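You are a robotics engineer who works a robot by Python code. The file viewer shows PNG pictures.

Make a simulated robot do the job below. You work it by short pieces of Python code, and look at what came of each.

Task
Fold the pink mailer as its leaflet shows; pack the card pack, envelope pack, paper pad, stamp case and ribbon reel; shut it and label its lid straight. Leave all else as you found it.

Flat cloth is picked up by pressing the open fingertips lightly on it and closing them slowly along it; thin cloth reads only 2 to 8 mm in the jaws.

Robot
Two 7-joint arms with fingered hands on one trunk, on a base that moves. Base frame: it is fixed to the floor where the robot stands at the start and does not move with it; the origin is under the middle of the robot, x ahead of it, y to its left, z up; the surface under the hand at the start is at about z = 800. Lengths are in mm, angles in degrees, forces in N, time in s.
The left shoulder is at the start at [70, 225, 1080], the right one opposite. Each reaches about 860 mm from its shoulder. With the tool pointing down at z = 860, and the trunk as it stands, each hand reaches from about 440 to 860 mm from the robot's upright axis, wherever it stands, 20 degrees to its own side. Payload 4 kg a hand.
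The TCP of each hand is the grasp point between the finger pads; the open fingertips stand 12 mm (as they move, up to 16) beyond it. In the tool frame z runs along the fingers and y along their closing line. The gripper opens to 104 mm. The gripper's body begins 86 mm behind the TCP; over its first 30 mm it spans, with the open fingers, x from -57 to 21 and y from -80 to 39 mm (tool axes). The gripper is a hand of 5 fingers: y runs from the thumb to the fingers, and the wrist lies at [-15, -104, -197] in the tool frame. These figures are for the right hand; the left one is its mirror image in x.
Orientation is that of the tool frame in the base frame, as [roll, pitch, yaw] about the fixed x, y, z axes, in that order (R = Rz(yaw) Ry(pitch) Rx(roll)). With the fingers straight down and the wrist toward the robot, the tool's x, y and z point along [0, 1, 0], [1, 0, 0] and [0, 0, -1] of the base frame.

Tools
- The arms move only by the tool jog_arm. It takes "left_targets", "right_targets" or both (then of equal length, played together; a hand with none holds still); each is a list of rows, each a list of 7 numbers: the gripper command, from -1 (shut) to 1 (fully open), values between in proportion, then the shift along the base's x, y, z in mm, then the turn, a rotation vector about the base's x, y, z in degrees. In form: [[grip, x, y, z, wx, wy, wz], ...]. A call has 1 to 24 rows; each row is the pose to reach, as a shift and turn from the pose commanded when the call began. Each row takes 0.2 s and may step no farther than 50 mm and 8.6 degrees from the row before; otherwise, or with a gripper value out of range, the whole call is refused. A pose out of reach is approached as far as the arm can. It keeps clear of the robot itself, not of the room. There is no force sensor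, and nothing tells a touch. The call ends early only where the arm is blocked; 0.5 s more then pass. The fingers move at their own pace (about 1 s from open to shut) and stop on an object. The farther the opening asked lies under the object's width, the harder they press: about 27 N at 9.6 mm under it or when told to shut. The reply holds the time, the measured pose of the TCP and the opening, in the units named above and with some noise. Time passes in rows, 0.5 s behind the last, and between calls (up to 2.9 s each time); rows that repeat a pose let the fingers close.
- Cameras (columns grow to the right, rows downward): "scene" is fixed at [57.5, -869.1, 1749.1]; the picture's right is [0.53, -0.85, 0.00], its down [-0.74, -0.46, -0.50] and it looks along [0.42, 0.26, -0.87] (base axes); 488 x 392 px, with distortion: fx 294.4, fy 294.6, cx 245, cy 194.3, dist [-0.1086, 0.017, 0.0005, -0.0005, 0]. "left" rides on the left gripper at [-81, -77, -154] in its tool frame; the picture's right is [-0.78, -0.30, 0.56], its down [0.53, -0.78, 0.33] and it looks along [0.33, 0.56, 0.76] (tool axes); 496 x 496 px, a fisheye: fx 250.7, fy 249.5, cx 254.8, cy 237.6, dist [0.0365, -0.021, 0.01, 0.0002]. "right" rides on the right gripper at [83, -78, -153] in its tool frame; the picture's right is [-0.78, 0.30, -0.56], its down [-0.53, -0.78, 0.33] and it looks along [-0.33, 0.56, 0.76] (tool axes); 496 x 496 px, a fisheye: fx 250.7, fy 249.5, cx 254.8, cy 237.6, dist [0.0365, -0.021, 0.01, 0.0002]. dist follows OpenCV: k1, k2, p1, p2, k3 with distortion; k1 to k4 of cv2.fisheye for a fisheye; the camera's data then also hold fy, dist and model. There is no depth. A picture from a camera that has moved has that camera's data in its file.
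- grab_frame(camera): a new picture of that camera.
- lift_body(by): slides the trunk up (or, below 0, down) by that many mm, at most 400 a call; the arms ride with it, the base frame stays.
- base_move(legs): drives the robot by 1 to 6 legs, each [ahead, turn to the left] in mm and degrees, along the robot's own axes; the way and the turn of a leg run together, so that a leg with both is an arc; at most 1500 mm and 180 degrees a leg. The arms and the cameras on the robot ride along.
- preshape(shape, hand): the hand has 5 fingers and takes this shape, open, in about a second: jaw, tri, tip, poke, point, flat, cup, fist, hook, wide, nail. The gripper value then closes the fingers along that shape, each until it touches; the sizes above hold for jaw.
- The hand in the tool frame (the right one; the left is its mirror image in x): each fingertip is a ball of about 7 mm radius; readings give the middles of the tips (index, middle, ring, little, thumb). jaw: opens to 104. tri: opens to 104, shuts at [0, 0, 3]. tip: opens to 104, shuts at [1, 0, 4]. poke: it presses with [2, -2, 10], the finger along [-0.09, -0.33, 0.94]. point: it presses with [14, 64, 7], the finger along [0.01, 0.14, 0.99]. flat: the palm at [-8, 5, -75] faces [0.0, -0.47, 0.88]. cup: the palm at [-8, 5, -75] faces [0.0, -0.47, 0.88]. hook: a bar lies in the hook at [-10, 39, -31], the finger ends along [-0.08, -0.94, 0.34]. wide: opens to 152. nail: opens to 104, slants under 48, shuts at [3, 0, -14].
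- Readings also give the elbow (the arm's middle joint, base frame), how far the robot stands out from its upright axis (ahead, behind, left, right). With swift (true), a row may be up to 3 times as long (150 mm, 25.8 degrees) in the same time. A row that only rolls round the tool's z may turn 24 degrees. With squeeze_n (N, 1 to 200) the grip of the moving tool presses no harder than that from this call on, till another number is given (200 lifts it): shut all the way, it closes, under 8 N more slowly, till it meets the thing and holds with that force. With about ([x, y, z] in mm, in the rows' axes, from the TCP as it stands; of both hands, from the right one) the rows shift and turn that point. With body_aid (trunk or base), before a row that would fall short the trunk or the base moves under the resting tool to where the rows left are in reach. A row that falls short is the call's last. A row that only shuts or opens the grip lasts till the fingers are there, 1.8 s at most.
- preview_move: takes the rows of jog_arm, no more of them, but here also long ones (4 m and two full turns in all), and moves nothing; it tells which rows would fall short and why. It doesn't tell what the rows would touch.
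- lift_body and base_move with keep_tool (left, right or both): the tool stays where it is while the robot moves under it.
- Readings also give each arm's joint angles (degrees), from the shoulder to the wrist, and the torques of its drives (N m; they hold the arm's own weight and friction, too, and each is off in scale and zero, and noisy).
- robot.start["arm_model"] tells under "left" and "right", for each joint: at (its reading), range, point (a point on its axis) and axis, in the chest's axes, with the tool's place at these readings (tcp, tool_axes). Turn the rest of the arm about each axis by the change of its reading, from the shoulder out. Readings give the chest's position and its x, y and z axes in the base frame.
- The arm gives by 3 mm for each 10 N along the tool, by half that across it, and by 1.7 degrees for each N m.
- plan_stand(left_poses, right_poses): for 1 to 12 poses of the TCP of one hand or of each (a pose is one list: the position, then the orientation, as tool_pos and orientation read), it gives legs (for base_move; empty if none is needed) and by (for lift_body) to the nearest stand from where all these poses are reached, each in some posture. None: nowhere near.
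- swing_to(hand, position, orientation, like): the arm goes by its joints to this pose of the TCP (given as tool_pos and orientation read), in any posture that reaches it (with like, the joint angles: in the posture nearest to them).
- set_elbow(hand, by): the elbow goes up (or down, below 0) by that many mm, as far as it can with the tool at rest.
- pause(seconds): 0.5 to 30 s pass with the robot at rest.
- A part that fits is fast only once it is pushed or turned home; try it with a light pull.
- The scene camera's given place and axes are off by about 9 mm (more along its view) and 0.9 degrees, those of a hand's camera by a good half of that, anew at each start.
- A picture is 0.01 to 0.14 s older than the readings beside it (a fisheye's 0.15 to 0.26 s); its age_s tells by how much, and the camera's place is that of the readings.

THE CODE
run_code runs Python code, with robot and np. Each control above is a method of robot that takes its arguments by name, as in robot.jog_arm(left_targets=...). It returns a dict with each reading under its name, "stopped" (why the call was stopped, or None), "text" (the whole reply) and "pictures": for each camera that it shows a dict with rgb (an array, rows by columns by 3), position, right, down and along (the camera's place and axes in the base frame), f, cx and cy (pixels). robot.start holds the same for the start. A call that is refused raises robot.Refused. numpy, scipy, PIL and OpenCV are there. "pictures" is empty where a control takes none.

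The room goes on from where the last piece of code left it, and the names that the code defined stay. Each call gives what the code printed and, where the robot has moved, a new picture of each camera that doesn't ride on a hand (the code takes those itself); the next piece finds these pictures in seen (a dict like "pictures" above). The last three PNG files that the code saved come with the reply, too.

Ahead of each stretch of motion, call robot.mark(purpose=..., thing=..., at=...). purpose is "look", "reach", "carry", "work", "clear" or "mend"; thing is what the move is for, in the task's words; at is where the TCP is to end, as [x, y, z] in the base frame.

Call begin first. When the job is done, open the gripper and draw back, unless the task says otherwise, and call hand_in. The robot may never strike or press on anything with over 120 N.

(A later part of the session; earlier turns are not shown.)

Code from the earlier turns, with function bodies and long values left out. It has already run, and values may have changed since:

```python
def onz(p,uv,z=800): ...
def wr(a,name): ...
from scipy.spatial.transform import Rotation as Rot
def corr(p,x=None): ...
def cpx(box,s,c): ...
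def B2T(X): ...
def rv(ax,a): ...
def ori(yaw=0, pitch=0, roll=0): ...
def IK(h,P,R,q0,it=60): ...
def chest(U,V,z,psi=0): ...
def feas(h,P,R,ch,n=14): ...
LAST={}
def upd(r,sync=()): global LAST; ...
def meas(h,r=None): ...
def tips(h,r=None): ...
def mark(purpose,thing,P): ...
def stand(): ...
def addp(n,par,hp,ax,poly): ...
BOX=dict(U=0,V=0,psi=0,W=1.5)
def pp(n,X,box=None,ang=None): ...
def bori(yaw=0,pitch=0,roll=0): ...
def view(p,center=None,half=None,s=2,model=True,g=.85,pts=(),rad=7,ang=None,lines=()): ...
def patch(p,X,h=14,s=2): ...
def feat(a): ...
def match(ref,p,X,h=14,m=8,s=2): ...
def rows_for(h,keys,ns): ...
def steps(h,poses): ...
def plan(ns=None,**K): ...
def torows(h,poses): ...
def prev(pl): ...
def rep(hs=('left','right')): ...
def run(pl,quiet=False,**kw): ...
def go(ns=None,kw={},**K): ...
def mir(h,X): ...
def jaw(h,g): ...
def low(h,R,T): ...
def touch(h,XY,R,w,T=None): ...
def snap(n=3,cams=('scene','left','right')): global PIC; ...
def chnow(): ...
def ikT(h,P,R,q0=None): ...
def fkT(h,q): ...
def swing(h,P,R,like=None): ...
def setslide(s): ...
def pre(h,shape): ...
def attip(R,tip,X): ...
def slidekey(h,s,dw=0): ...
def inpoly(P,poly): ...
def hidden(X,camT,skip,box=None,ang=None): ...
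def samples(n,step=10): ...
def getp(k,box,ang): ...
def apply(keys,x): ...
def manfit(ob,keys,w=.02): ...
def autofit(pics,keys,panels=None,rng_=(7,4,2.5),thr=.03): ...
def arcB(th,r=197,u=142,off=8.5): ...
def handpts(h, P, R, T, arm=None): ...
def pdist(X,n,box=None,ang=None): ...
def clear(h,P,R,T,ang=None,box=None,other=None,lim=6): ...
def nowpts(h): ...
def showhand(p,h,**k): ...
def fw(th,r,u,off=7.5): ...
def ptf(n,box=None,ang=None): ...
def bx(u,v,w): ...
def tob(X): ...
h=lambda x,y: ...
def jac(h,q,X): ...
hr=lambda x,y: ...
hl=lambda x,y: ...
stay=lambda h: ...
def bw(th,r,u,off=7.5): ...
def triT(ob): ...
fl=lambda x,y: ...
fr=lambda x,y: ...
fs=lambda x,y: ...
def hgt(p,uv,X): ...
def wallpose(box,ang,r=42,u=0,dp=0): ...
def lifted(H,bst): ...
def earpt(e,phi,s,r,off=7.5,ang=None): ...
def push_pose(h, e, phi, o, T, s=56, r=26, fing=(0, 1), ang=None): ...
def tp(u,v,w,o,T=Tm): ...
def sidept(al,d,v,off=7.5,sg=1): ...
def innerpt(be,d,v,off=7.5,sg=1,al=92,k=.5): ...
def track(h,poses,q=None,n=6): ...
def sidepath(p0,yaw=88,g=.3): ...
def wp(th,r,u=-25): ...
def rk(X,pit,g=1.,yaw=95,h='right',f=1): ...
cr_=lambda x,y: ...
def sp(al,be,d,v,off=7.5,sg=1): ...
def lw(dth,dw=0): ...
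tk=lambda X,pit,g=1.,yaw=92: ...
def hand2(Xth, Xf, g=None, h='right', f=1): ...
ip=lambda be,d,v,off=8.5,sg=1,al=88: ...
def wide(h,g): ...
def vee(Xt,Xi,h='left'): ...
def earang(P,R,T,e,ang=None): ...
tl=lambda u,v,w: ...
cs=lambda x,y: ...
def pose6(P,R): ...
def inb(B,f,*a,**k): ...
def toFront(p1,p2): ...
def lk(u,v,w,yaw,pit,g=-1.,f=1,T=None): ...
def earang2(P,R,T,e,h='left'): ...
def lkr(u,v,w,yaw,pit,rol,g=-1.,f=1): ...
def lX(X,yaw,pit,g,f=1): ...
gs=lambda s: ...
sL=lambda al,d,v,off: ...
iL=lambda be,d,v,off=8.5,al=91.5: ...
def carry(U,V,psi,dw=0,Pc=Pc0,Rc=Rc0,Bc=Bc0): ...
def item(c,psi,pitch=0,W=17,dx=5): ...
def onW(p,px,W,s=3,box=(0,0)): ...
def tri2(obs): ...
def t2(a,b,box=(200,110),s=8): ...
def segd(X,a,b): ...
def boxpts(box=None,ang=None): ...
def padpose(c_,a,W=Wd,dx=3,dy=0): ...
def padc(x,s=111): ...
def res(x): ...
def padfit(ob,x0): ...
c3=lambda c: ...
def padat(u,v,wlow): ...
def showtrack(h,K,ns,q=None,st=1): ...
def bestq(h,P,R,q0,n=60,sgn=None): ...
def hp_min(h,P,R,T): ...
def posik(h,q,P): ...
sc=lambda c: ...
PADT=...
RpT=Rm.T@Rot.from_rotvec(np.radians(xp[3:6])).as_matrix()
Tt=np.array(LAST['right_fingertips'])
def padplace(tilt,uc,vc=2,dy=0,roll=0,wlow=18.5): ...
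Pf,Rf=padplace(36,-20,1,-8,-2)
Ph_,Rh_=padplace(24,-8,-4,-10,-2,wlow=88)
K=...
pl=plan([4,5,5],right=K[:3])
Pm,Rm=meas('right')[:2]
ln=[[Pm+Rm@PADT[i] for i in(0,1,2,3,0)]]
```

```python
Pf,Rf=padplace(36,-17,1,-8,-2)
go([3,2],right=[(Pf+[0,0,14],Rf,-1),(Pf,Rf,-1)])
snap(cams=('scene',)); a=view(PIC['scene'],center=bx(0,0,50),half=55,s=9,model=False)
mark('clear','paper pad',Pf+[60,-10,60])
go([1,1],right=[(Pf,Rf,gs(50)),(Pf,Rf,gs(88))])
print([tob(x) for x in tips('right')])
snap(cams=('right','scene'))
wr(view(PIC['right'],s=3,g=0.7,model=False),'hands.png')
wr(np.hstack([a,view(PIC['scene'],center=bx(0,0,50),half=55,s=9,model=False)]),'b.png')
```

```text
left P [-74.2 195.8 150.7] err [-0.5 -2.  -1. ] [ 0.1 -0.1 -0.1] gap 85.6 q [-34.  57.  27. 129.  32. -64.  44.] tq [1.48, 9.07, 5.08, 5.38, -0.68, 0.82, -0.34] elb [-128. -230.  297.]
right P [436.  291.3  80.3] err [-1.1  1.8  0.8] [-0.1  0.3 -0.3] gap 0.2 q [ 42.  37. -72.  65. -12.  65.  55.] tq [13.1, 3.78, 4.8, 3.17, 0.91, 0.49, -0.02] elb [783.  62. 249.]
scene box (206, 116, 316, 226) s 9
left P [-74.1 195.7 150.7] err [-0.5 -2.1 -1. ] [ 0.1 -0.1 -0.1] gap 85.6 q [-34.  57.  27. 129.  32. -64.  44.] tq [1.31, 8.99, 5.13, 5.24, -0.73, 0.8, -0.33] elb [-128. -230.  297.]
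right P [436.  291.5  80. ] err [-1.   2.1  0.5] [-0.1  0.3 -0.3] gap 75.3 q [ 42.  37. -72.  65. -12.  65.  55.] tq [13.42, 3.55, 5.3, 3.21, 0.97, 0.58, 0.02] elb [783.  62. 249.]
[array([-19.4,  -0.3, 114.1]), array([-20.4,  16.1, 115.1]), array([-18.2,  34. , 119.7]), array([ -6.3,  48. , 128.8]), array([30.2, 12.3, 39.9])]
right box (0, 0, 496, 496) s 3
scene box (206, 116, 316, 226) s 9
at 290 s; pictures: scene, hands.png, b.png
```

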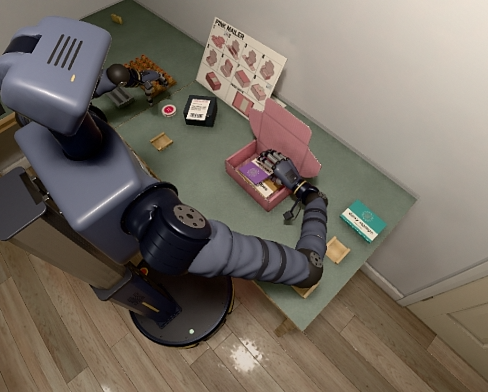

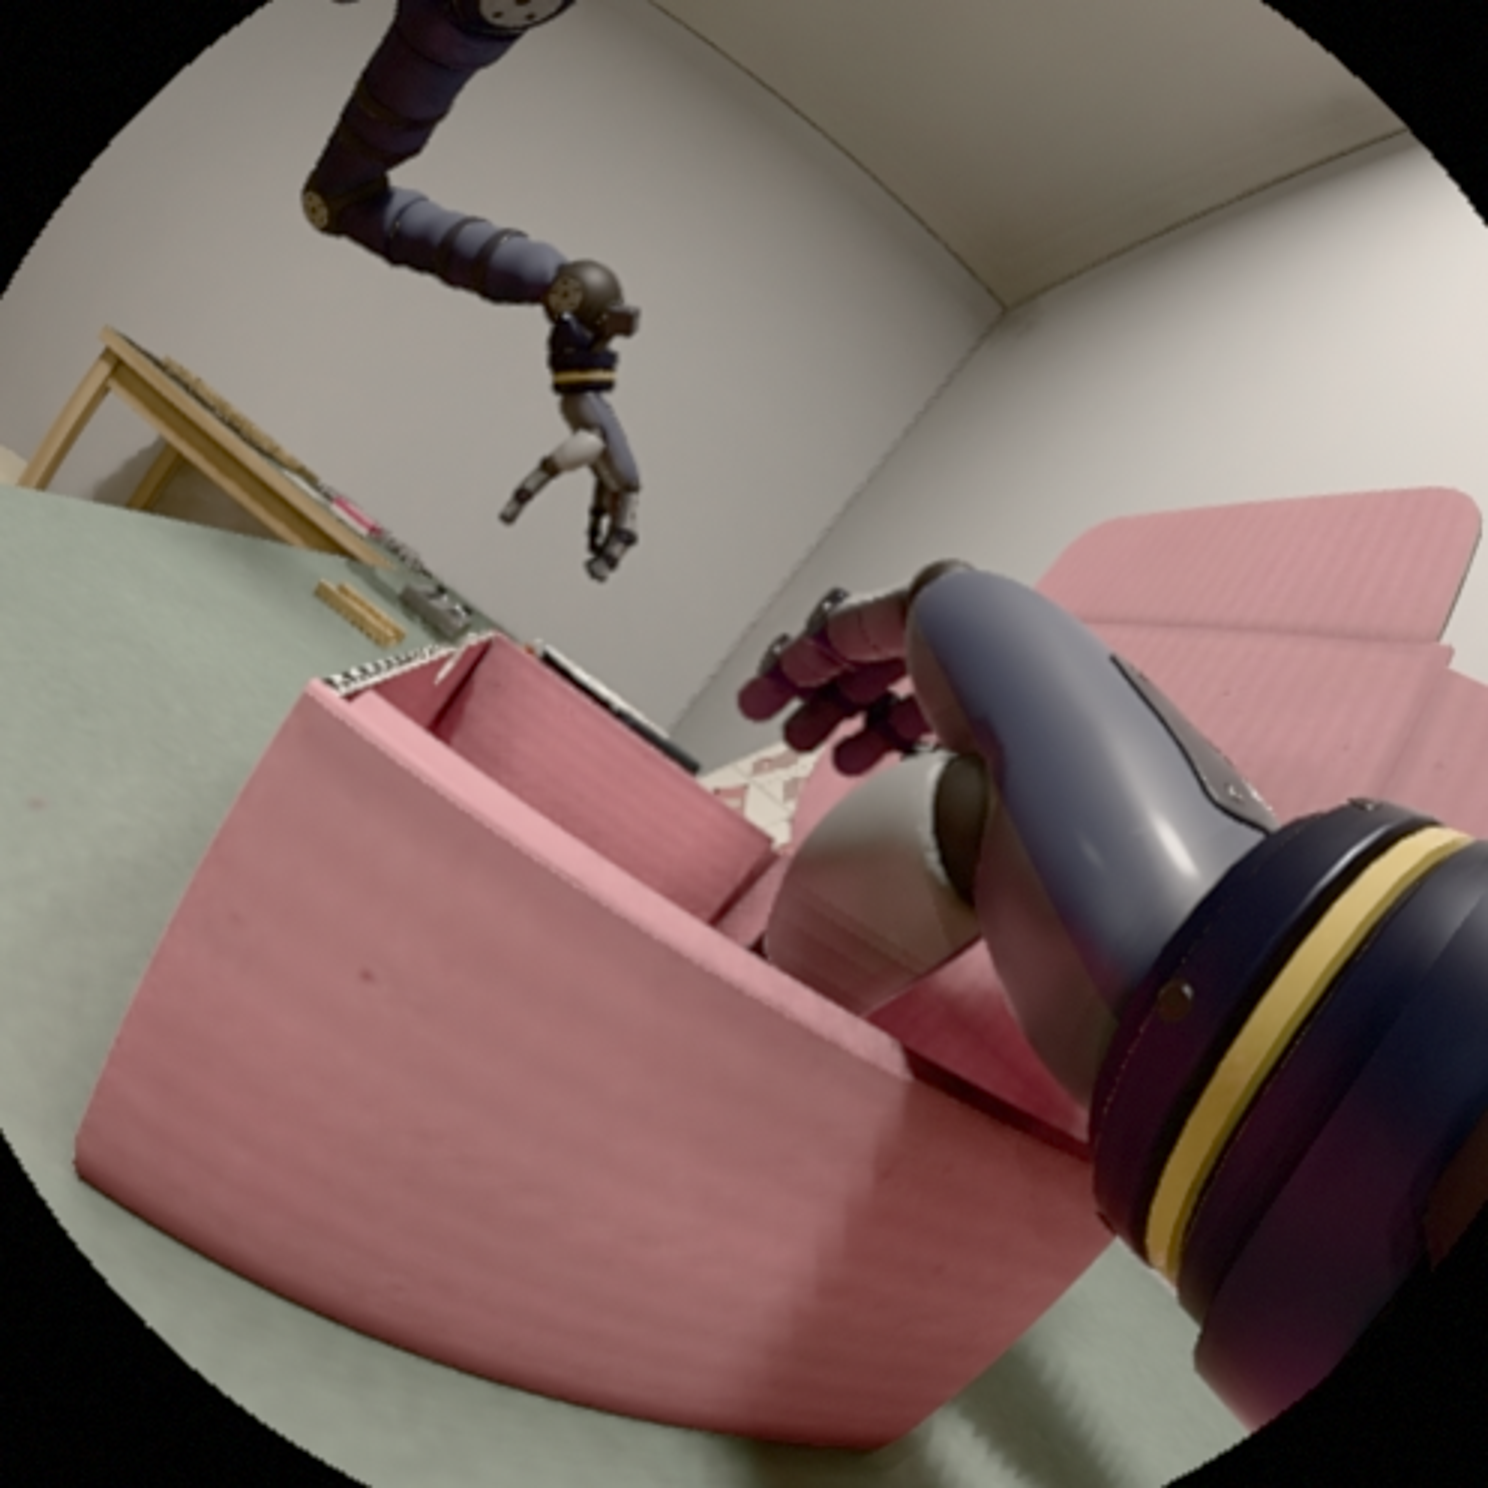

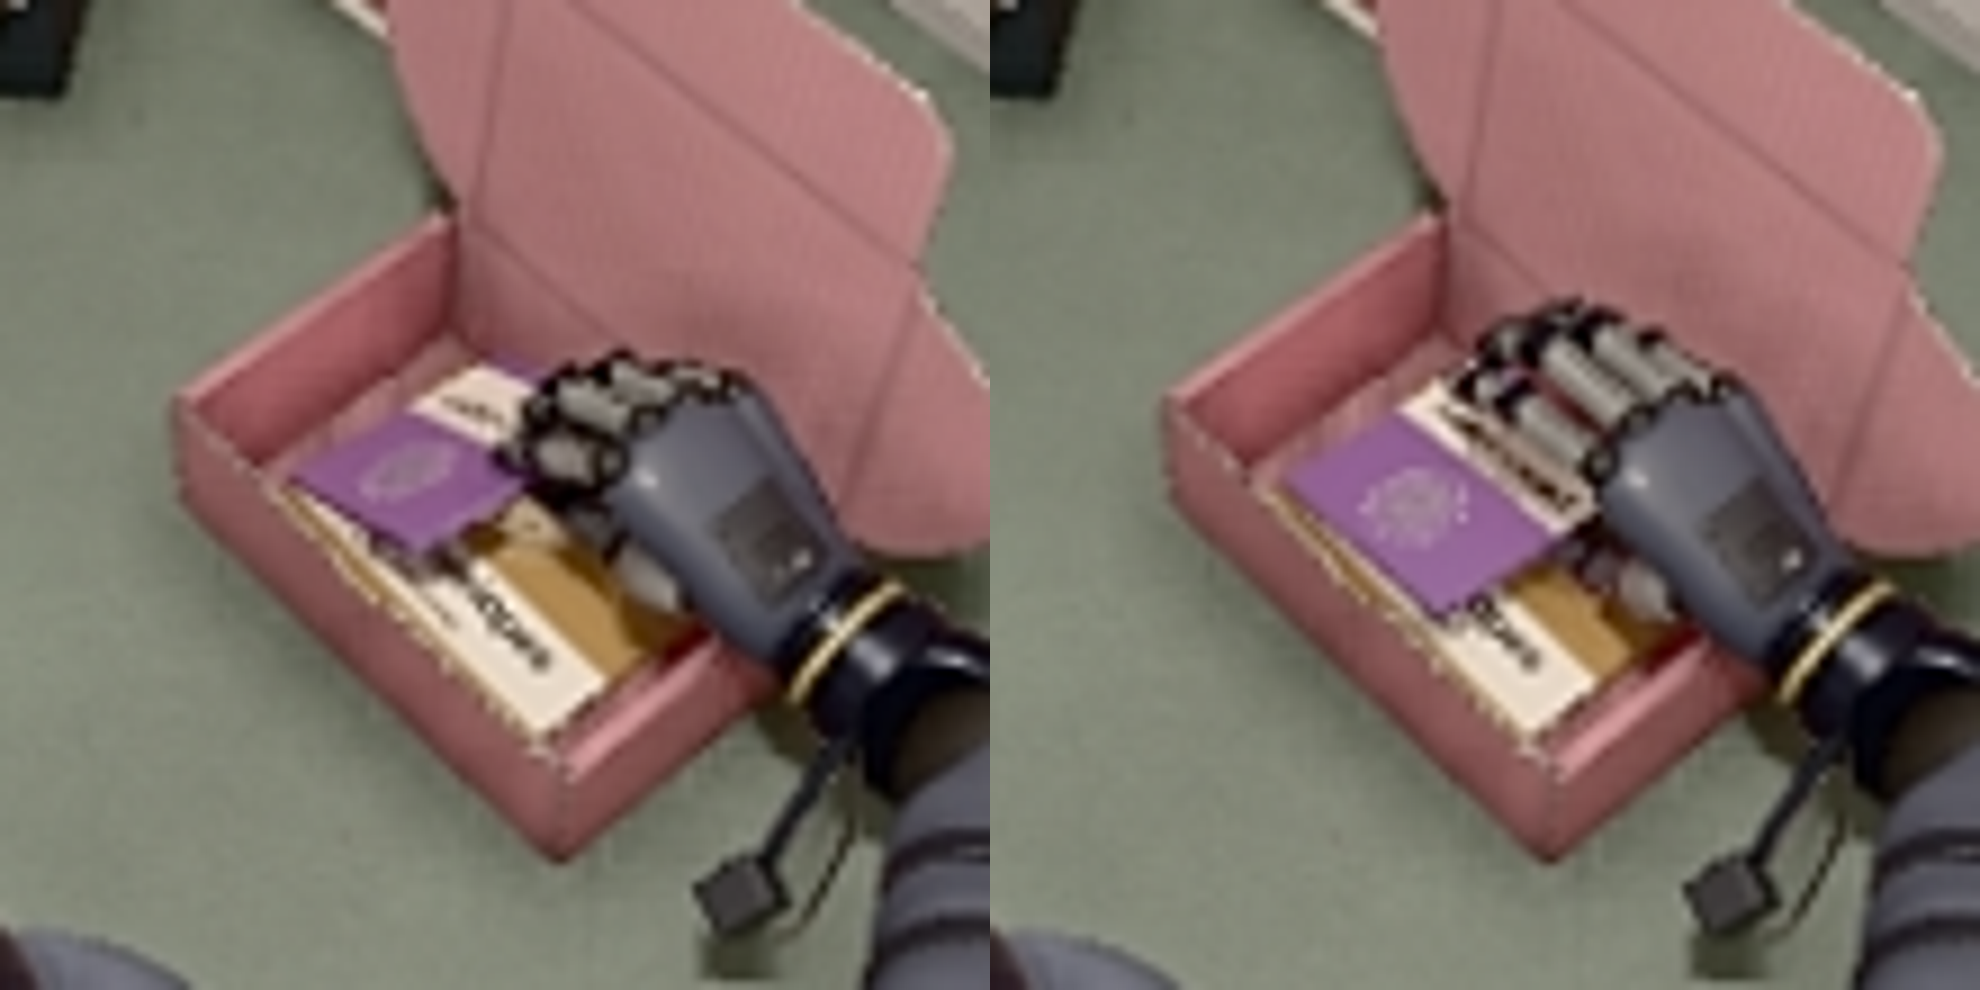

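```python
S=PIC['scene']; sc=lambda c:cpx((206,116),9,c)
for W_ in(22,46): print([tob(B2T(x)).round(0) for x in onz(corr(S),[sc((1290-990,462)),sc((1443-990,612))],800+W_)])
Ps,Rs=item((801.5,421),-1.5,W=68)
Kw=[(Pf+[20,-4,9],Rf,gs(88)),(Pf+[45,-15,42],rv([0,1,0],-4)@Rf,gs(70))]
plw=plan([2,2],right=Kw)
qa=track('right',[(k[0],k[1]) for k in plw['right']])[-1][0]
qb=ikT('right',Ps,Rs,np.array([68,58,-100,78,58,-28,50.]))[0]; print(qa,qb)
def jointpath(h,qa,qb,Pa,Pb,n,lift=0,bend=(0,0,0)):
    out=[];q=qa.copy()
    offa=Pa-fkT(h,qa)[0];offb=Pb-fkT(h,qb)[0]
    for t in np.linspace(0,1,n+1)[1:]:
        qq=qa+(qb-qa)*t
        P=Pa+(Pb-Pa)*t+4*t*(1-t)*(np.array(bend)+[0,0,lift])
        qq=posik(h,qq,P-(offa*(1-t)+offb*t))
        out.append((P,fkT(h,qq)[1],qq))
    return out
jp=jointpath('right',qa,qb,Kw[-1][0],Ps,12,lift=45,bend=(25,-45,0))
K=Kw+[(P,R,gs(70+65*(i+1)/12)) for i,(P,R,q) in enumerate(jp)]
K[-1]=(Ps,Rs,gs(135))
pl=showtrack('right',K,[2,2]+[1]*12)
for P,R,g_ in pl['right']:
    c=clear('right',P,R,wide('right',g_),lim=12)
    if c: print(P.round(0),c)
prev(pl)
```

```text
[array([-87., -35.,  22.]), array([ 11., -37.,  22.])]
[array([-74., -46.,  46.]), array([ 21., -47.,  46.])]
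[ 44.  48. -72.  78. -14.  62.  61.] [  75.    60.6 -101.7   76.7   64.8  -31.    36.5]
0 [446. 288.  83.] [ 42.  38. -72.  66. -12.  66.  55.] 0.0 [788.  58. 254.]
1 [457. 285.  88.] [ 42.  40. -72.  67. -12.  66.  56.] 0.0 [797.  54. 258.]
2 [468. 280. 104.] [ 43.  44. -72.  73. -13.  64.  58.] 0.1 [815.  47. 271.]
3 [482. 274. 121.] [ 44.  48. -72.  78. -14.  62.  61.] 0.1 [834.  40. 289.]
4 [516. 273. 131.] [ 42.  56. -71.  85. -11.  55.  62.] 0.2 [864.  12. 307.]
5 [534. 273. 135.] [ 40.  60. -70.  89.  -9.  51.  62.] 0.1 [877.  -4. 318.]
6 [548. 274. 138.] [ 39.  63. -69.  92.  -7.  47.  62.] 0.1 [887. -16. 327.]
7 [564. 275. 140.] [ 38.  66. -68.  94.  -5.  43.  62.] 0.1 [896. -29. 338.]
8 [579. 277. 142.] [ 36.  69. -67.  97.  -3.  39.  62.] 0.1 [904. -40. 348.]
9 [594. 280. 143.] [ 35.  72. -66.  99.  -1.  35.  62.] 0.1 [910. -50. 358.]
10 [609. 283. 144.] [ 34.  74. -66. 101.   1.  31.  62.] 0.1 [915. -59. 367.]
11 [623. 287. 143.] [ 33.  76. -65. 103.   3.  27.  62.] 0.1 [918. -66. 376.]
12 [637. 292. 143.] [ 33.  78. -64. 104.   5.  23.  62.] 0.1 [921. -72. 383.]
13 [651. 297. 142.] [ 32.  79. -64. 105.   7.  19.  63.] 0.1 [923. -76. 389.]
14 [664. 303. 140.] [ 33.  80. -64. 105.   7.  15.  65.] 0.1 [924. -78. 393.]
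15 [676. 309. 137.] [ 34.  81. -65. 106.   7.  11.  67.] 0.1 [925. -78. 397.]
16 [690. 316. 134.] [ 39.  81. -70. 105.   4.   7.  72.] 0.1 [925. -76. 401.]
17 [714. 332. 126.] [ 63.  81. -95. 104.  -1.   0.  85.] 0.2 [924. -61. 416.]
18 [737. 351. 115.] [  88.   76. -122.  101.    7.   -5.   85.] 0.1 [918. -32. 437.]
19 [758. 372. 102.] [ 100.   69. -137.   95.   18.   -9.   85.] 0.0 [904.   5. 459.]
20 [769. 384.  94.] [ 103.   64. -143.   92.   24.   -9.   86.] 0.0 [890.  30. 472.]
21 [778. 395.  86.] [ 104.   59. -146.   88.   35.  -10.   80.] 0.3 [878.  50. 478.]
22 [789. 410.  76.] [ 102.   54. -146.   82.   56.  -12.   65.] 0.3 [861.  73. 477.]
23 [797. 421.  68.] [ 100.   51. -146.   77.   70.  -14.   55.] 0.2 [847.  89. 474.]
[446. 288.  83.] {'eBR:th': 10.1, 'sR:th': 3.7, 'pR:th': -1.6, 'iR:th': -1.6}
[457. 285.  88.] {'eFR:th': 9.0, 'eBR:th': 6.1, 'sR:th': -1.0, 'pR:th': -6.3, 'iR:th': -6.3}
[468. 280. 104.] {'sR:th': 4.5, 'pR:th': 1.9, 'iR:th': 1.9}
24 rows: every row is in reach
right fingertips at the last pose, as now bent (base frame): [[678.0, -1003.0, 865.0], [673.0, -1019.0, 865.0], [669.0, -1035.0, 869.0], [666.0, -1050.0, 883.0], [590.0, -982.0, 866.0]]
at 290 s; pictures: scene
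```

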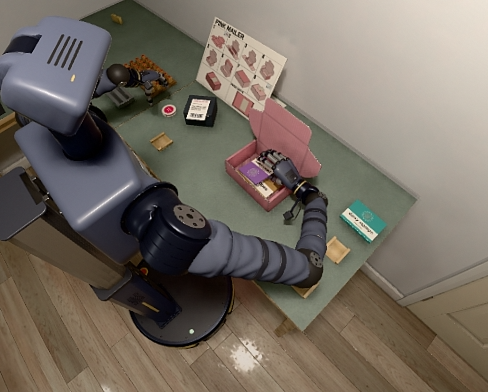

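```python
th=wide('right',gs(88))[4]; Xth=Pf+Rf@th
def thumbpose(d,a):
    R=rv([0,1,0],a)@Rf; return Xth+np.array(d)-R@th,R
Kw=[(*thumbpose([15,-2,2],-9),gs(88)),(*thumbpose([30,-12,52],-14),gs(80))]
plw=plan([2,2],right=Kw)
qa=track('right',[(k[0],k[1]) for k in plw['right']])[-1][0]; print(qa)
def wristpath(h,qa,Pa,way,n):
    # way: list of (t,P,j5,j6,j7)
    from scipy.interpolate import PchipInterpolator as PI
    ts=[0]+[w[0] for w in way]; V=np.array([np.r_[Pa,qa[4:]]]+[np.r_[w[1],w[2:]] for w in way]); f=PI(ts,V)
    off=Pa-fkT(h,qa)[0]; q=qa.copy(); out=[]
    for t in np.linspace(0,1,n+1)[1:]:
        v=f(t); q[4:]=v[3:]; q=posik(h,q,v[:3]-off); out.append((v[:3],fkT(h,q)[1],q.copy()))
    return out
wp=wristpath('right',qa,Kw[-1][0],[(0.4,[620,280,135],30,20,50),(0.8,[745,360,112],42,-12,50),(1,[785,405,88],50,-24,48)],13)
K=Kw+[(P,R,gs(80+50*(i+1)/13)) for i,(P,R,q) in enumerate(wp)]+[(Ps,Rs,gs(132))]
print(wp[-1][2],np.degrees(Rot.from_matrix(wp[-1][1]@Rs.T).as_rotvec()))
pl=showtrack('right',K,[2,2]+[1]*14)
for P,R,g_ in pl['right']:
    c=clear('right',P,R,wide('right',g_),lim=12)
    if c: print(P.round(0),c)
prev(pl)
```

```text
[ 52.  49. -79.  86. -21.  50.  70.]
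[ 53.4  69.1 -76.4  88.1  50.  -24.   48. ] [11.   9.  -1.6]
0 [441. 289.  78.] [ 44.  39. -74.  68. -15.  62.  58.] 0.1 [792.  62. 261.]
1 [446. 287.  77.] [ 46.  41. -76.  72. -18.  58.  61.] 0.1 [802.  63. 273.]
2 [452. 282. 100.] [ 49.  46. -78.  80. -20.  53.  66.] 0.2 [821.  60. 294.]
3 [459. 277. 125.] [ 52.  49. -79.  86. -21.  50.  70.] 0.2 [836.  57. 312.]
4 [474. 277. 128.] [ 50.  52. -77.  87. -18.  49.  69.] 0.1 [848.  42. 312.]
5 [493. 278. 129.] [ 45.  56. -74.  89. -13.  46.  68.] 0.2 [861.  21. 312.]
6 [509. 278. 131.] [ 42.  59. -72.  92.  -9.  43.  67.] 0.1 [872.   4. 315.]
7 [525. 278. 132.] [ 39.  61. -70.  94.  -5.  40.  66.] 0.1 [882. -11. 320.]
8 [541. 278. 133.] [ 36.  64. -68.  96.  -2.  36.  66.] 0.1 [890. -25. 327.]
9 [556. 278. 134.] [ 34.  67. -67.  98.   2.  33.  65.] 0.1 [898. -38. 334.]
10 [570. 279. 134.] [ 32.  69. -65. 100.   5.  30.  64.] 0.1 [904. -48. 341.]
11 [586. 279. 135.] [ 30.  72. -64. 102.   8.  27.  64.] 0.1 [910. -59. 351.]
12 [615. 280. 135.] [ 27.  76. -62. 106.  13.  20.  64.] 0.3 [918. -73. 370.]
13 [642. 284. 134.] [ 27.  79. -61. 108.  15.  14.  65.] 0.2 [923. -82. 386.]
14 [668. 296. 131.] [ 31.  81. -64. 108.  13.   8.  70.] 0.1 [925. -82. 396.]
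15 [693. 314. 127.] [ 43.  81. -75. 106.   8.   3.  78.] 0.3 [925. -75. 404.]
16 [716. 334. 121.] [ 62.  80. -94. 104.   9.  -2.  81.] 0.3 [923. -59. 414.]
17 [737. 353. 115.] [  74.   78. -106.  100.   16.   -6.   79.] 0.1 [920. -42. 421.]
18 [756. 370. 108.] [  80.   75. -113.   97.   23.  -10.   78.] 0.3 [915. -25. 426.]
19 [771. 387.  99.] [  84.   71. -117.   92.   29.  -12.   77.] 0.0 [907.  -5. 430.]
20 [785. 405.  88.] [  87.   67. -122.   87.   36.  -14.   76.] 0.0 [897.  19. 433.]
21 [792. 415.  76.] [  96.   59. -136.   81.   52.  -13.   67.] 0.1 [875.  56. 455.]
22 [797. 421.  68.] [ 100.   51. -146.   77.   70.  -14.   55.] 0.2 [847.  89. 474.]
[441. 289.  78.] {'sR:th': 8.8, 'pR:th': 3.2, 'iR:th': 3.2}
[446. 287.  77.] {'sR:th': 8.4, 'pR:th': 2.8, 'iR:th': 2.8}
23 rows: every row is in reach
right fingertips at the last pose, as now bent (base frame): [[678.0, -1003.0, 865.0], [673.0, -1019.0, 865.0], [669.0, -1035.0, 869.0], [666.0, -1050.0, 883.0], [590.0, -982.0, 866.0]]
at 290 s; pictures: scene
```

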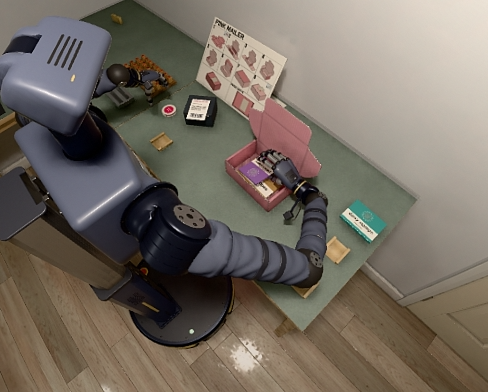

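```python
mark('clear','paper pad',Kw[-1][0])
run({'right':pl['right'][:2]})
snap(cams=('scene',))
wr(view(PIC['scene'],center=bx(0,0,50),half=55,s=12,model=False,pts=[tips('right')[4]]),'b.png')
```

```text
left P [-74.1 195.7 150.7] err [-0.5 -2.1 -1. ] [ 0.1 -0.1 -0.1] gap 85.6 q [-34.  57.  27. 129.  32. -64.  44.] tq [1.38, 8.94, 5.19, 5.55, -0.71, 0.81, -0.35] elb [-128. -230.  297.]
right P [445.2 289.3  78.9] err [-1.2  1.9  1.4] [ 0.1 -0.  -0.3] gap 75.2 q [ 46.  41. -76.  73. -18.  57.  61.] tq [13.48, 3.56, 5.41, 3.03, 0.85, 0.35, 0.02] elb [805.  62. 272.]
scene box (206, 116, 316, 226) s 12
at 291 s; pictures: scene, b.png
```

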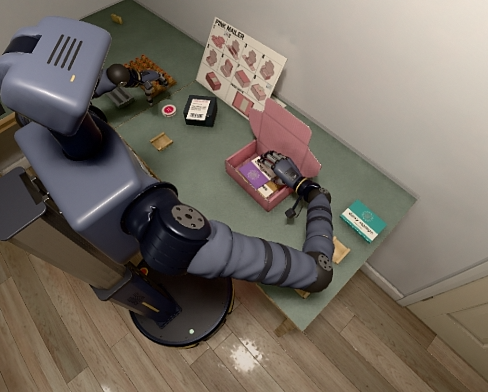

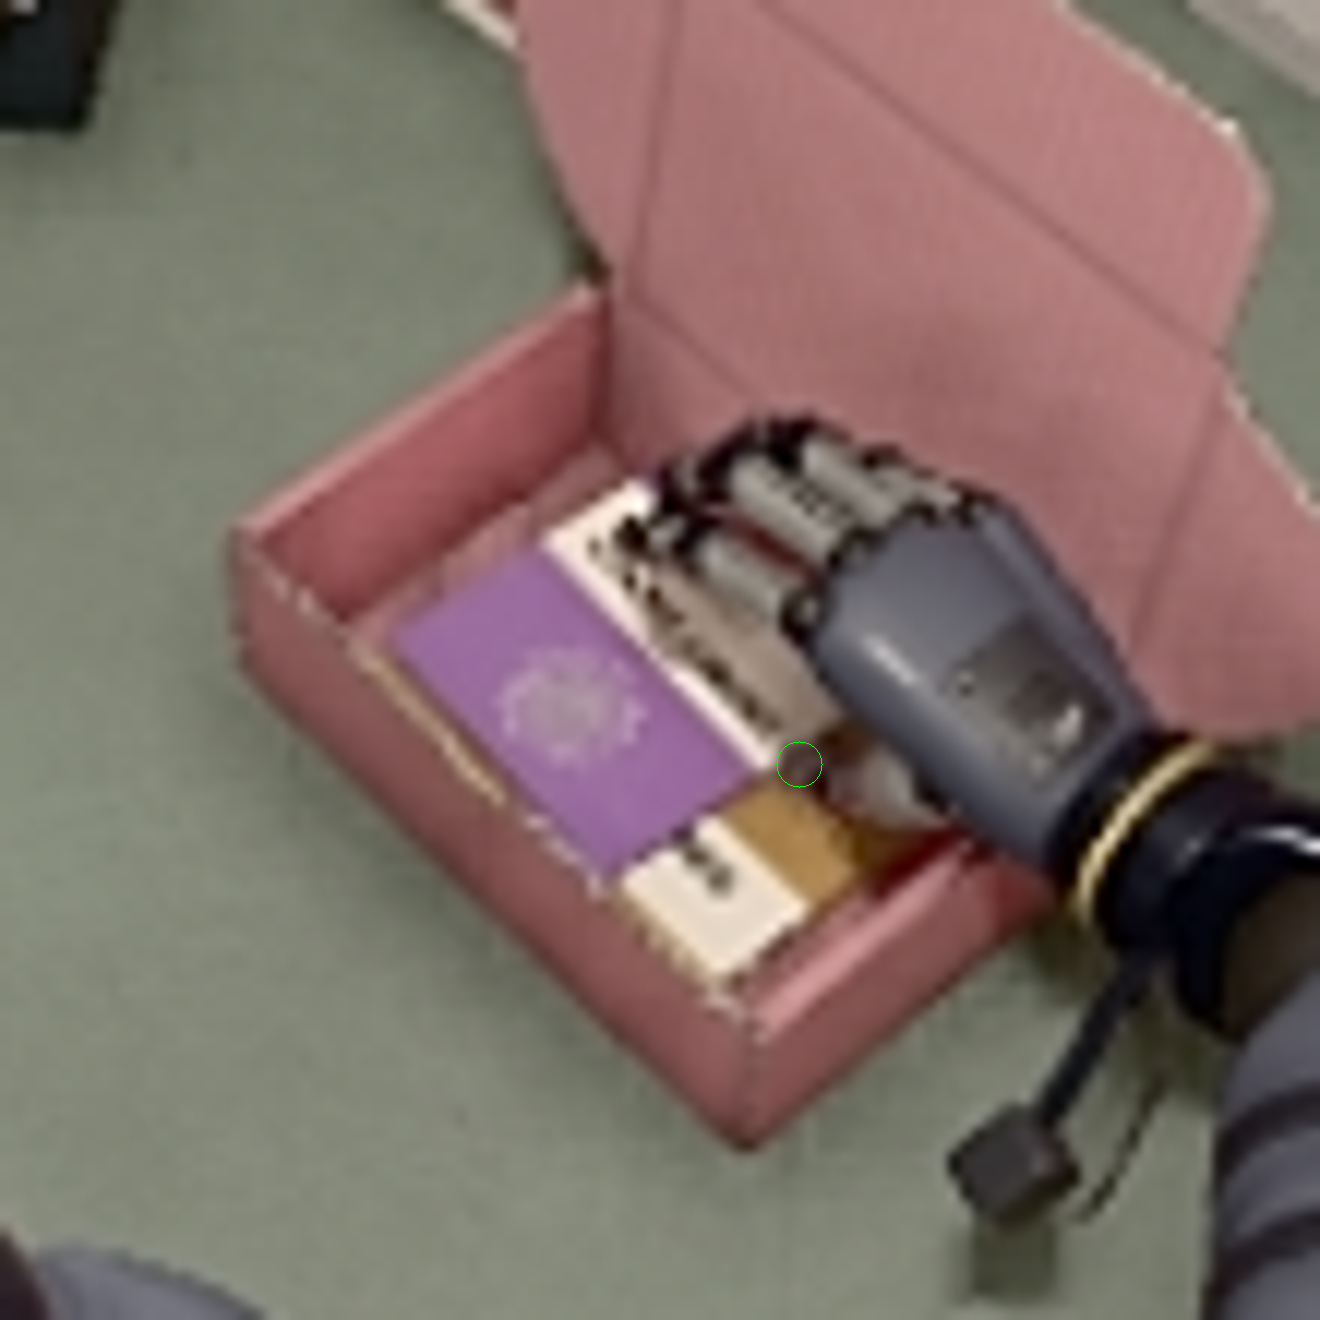

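```python
mark('reach','stamp case',Ps)
run({'right':pl['right'][2:]})
print(LAST['right_fingertips'])
snap()
wr(view(PIC['right'],s=3,pts=list(tips('right')),model=False),'hands.png')
wr(view(PIC['scene'],center=bx(150,30,30),half=100,s=8,model=False),'a.png')
```

```text
left P [-74.3 195.7 150.5] err [-0.6 -2.  -1.2] [-0.   0.1 -0.1] gap 85.6 q [-34.  57.  27. 129.  32. -63.  44.] tq [1.69, 8.82, 5.44, 5.31, -0.62, 0.81, -0.38] elb [-125. -229.  299.]
right P [797.1 420.9  67.7] err [ 0.6 -0.2 -0.3] [-0.1  0.1 -0.1] gap 114.1 q [  93.   56. -131.   76.   69.  -21.   46.] tq [14.71, -0.34, 5.79, -1.76, -0.34, 0.38, 0.03] elb [864.  71. 448.]
[[5.7, 64.4, 0.7], [-10.6, 67.1, 0.5], [-27.9, 67.1, -4.0], [-43.1, 60.5, -22.2], [0.2, -67.0, -1.1]]
right box (0, 0, 496, 496) s 3
scene box (195, 96, 395, 296) s 8
at 295 s; pictures: scene, hands.png, a.png
```

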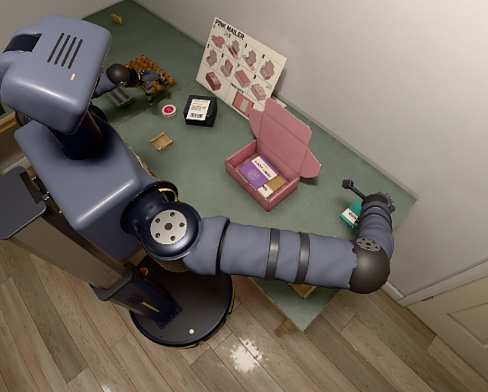

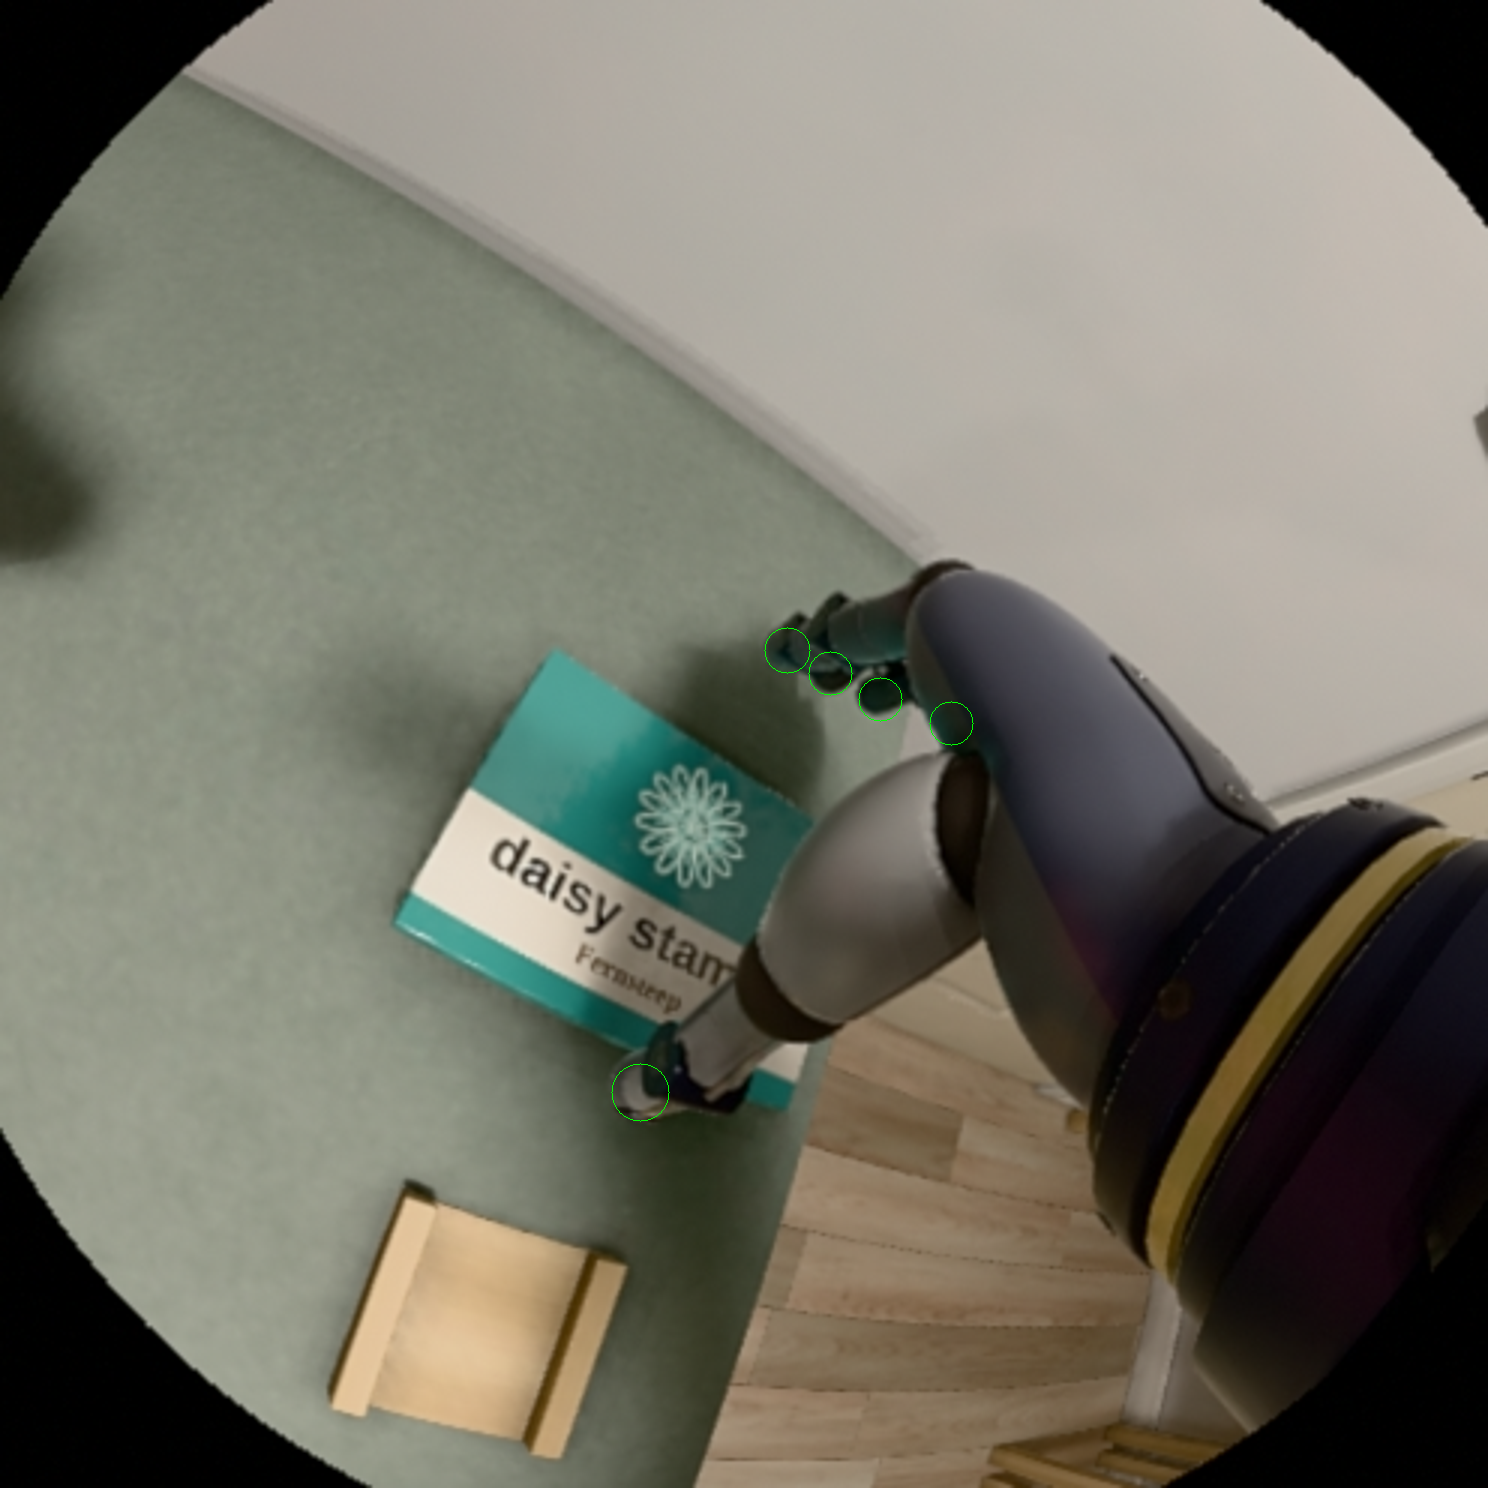

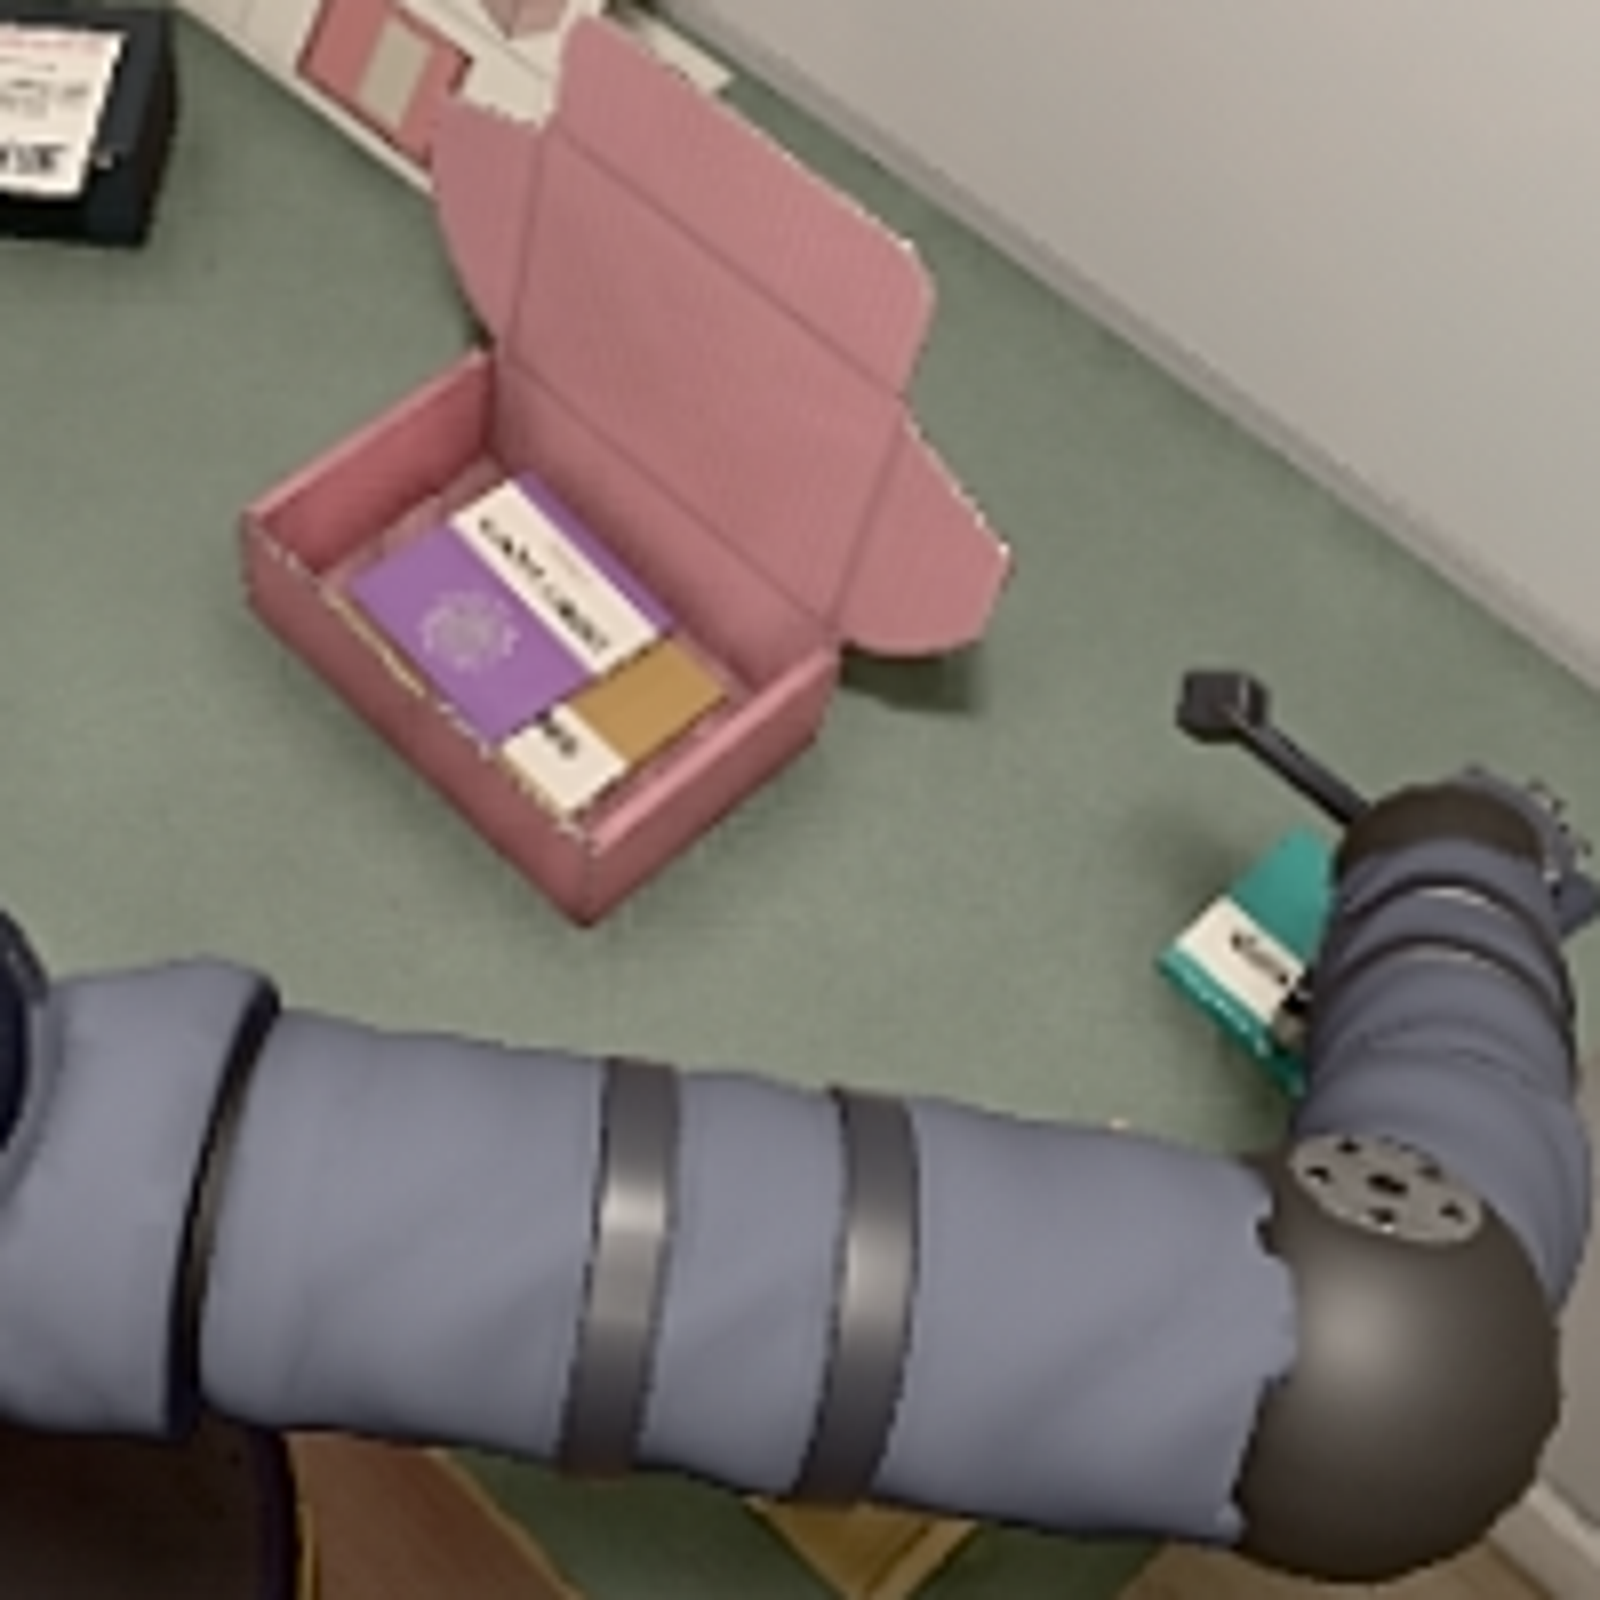

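```python
S=PIC['scene']; sc=lambda c:cpx((195,96),8,c)
print('pad',[tob(B2T(x)).round(0) for x in onz(corr(S),[sc((350,582)),sc((525,470)),sc((675,625)),sc((497,745))],822.5)])
c=onW(PIC['right'],[(555,648),(394,921),(785,1107)],23.5); print(c)
cen=(c[0]+c[2])/2; e=c[2]-c[1]; e2=c[0]-c[1]
psi=(np.degrees(np.arctan2(e[1],e[0]))+np.degrees(np.arctan2(e2[1],e2[0]))-90)/2
print(cen,psi,np.linalg.norm(e),np.linalg.norm(e2))
Pg,Rg=item(cen[:2],psi,W=19.5)
mark('reach','stamp case',Pg)
go([1,2],right=[(Pg+[0,0,18],Rg,gs(131)),(Pg,Rg,gs(131))])
print(tips('right'))
go([1],kw={'squeeze_n':16},right=[(Pg,Rg,gs(92))])
print(tips('right'))
snap(cams=('right','scene'))
wr(view(PIC['right'],s=3,pts=list(tips('right')),model=False),'hands.png')
```

```text
pad [array([-83., -41.,  22.]), array([-77.,  66.,  22.]), array([36., 57., 22.]), array([ 29., -50.,  22.])]
[[736.9 468.7  23.5]
 [733.2 371.5  23.5]
 [866.1 367.4  23.5]]
[801.5 418.   23.5] -1.9707517305525712 132.91008917765097 97.29515455217357
left P [-74.2 195.8 150.9] err [-0.5 -2.  -0.8] [ 0.1  0.1 -0.1] gap 85.6 q [-34.  57.  27. 129.  32. -64.  44.] tq [1.41, 8.51, 5.01, 5.08, -0.73, 0.87, -0.37] elb [-126. -226.  296.]
right P [795.8 417.9  19.1] err [-0.7 -0.3 -0.4] [0.  0.2 0.4] gap 114.6 q [  82.   55. -122.   72.   63.  -19.   49.] tq [14.11, 1.62, 5.28, -1.43, -0.11, 0.43, -0.09] elb [859.  73. 410.]
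[[791.9 482.4  18.4]
 [808.9 483.6  19. ]
 [825.6 484.2  23. ]
 [840.7 477.1  41.1]
 [793.8 350.9  20.2]]
left P [-74.1 195.8 150.8] err [-0.4 -2.  -0.9] [ 0.  -0.   0.1] gap 85.6 q [-34.  57.  27. 129.  32. -64.  44.] tq [1.24, 9.02, 5.16, 5.5, -0.72, 0.82, -0.34] elb [-126. -226.  296.]
right P [796.1 418.1  19.3] err [-0.4 -0.1 -0.2] [0.  0.2 0.4] gap 103.9 q [  82.   55. -122.   72.   63.  -19.   49.] tq [13.98, 1.67, 4.83, -0.8, -0.23, 0.26, 0.0] elb [859.  73. 410.]
[[791.5 471.2  14.5]
 [808.9 470.8  15.8]
 [825.7 468.2  18.9]
 [840.3 464.3  34.7]
 [795.2 355.7  19.9]]
right box (0, 0, 496, 496) s 3
at 297 s; pictures: scene, hands.png
```

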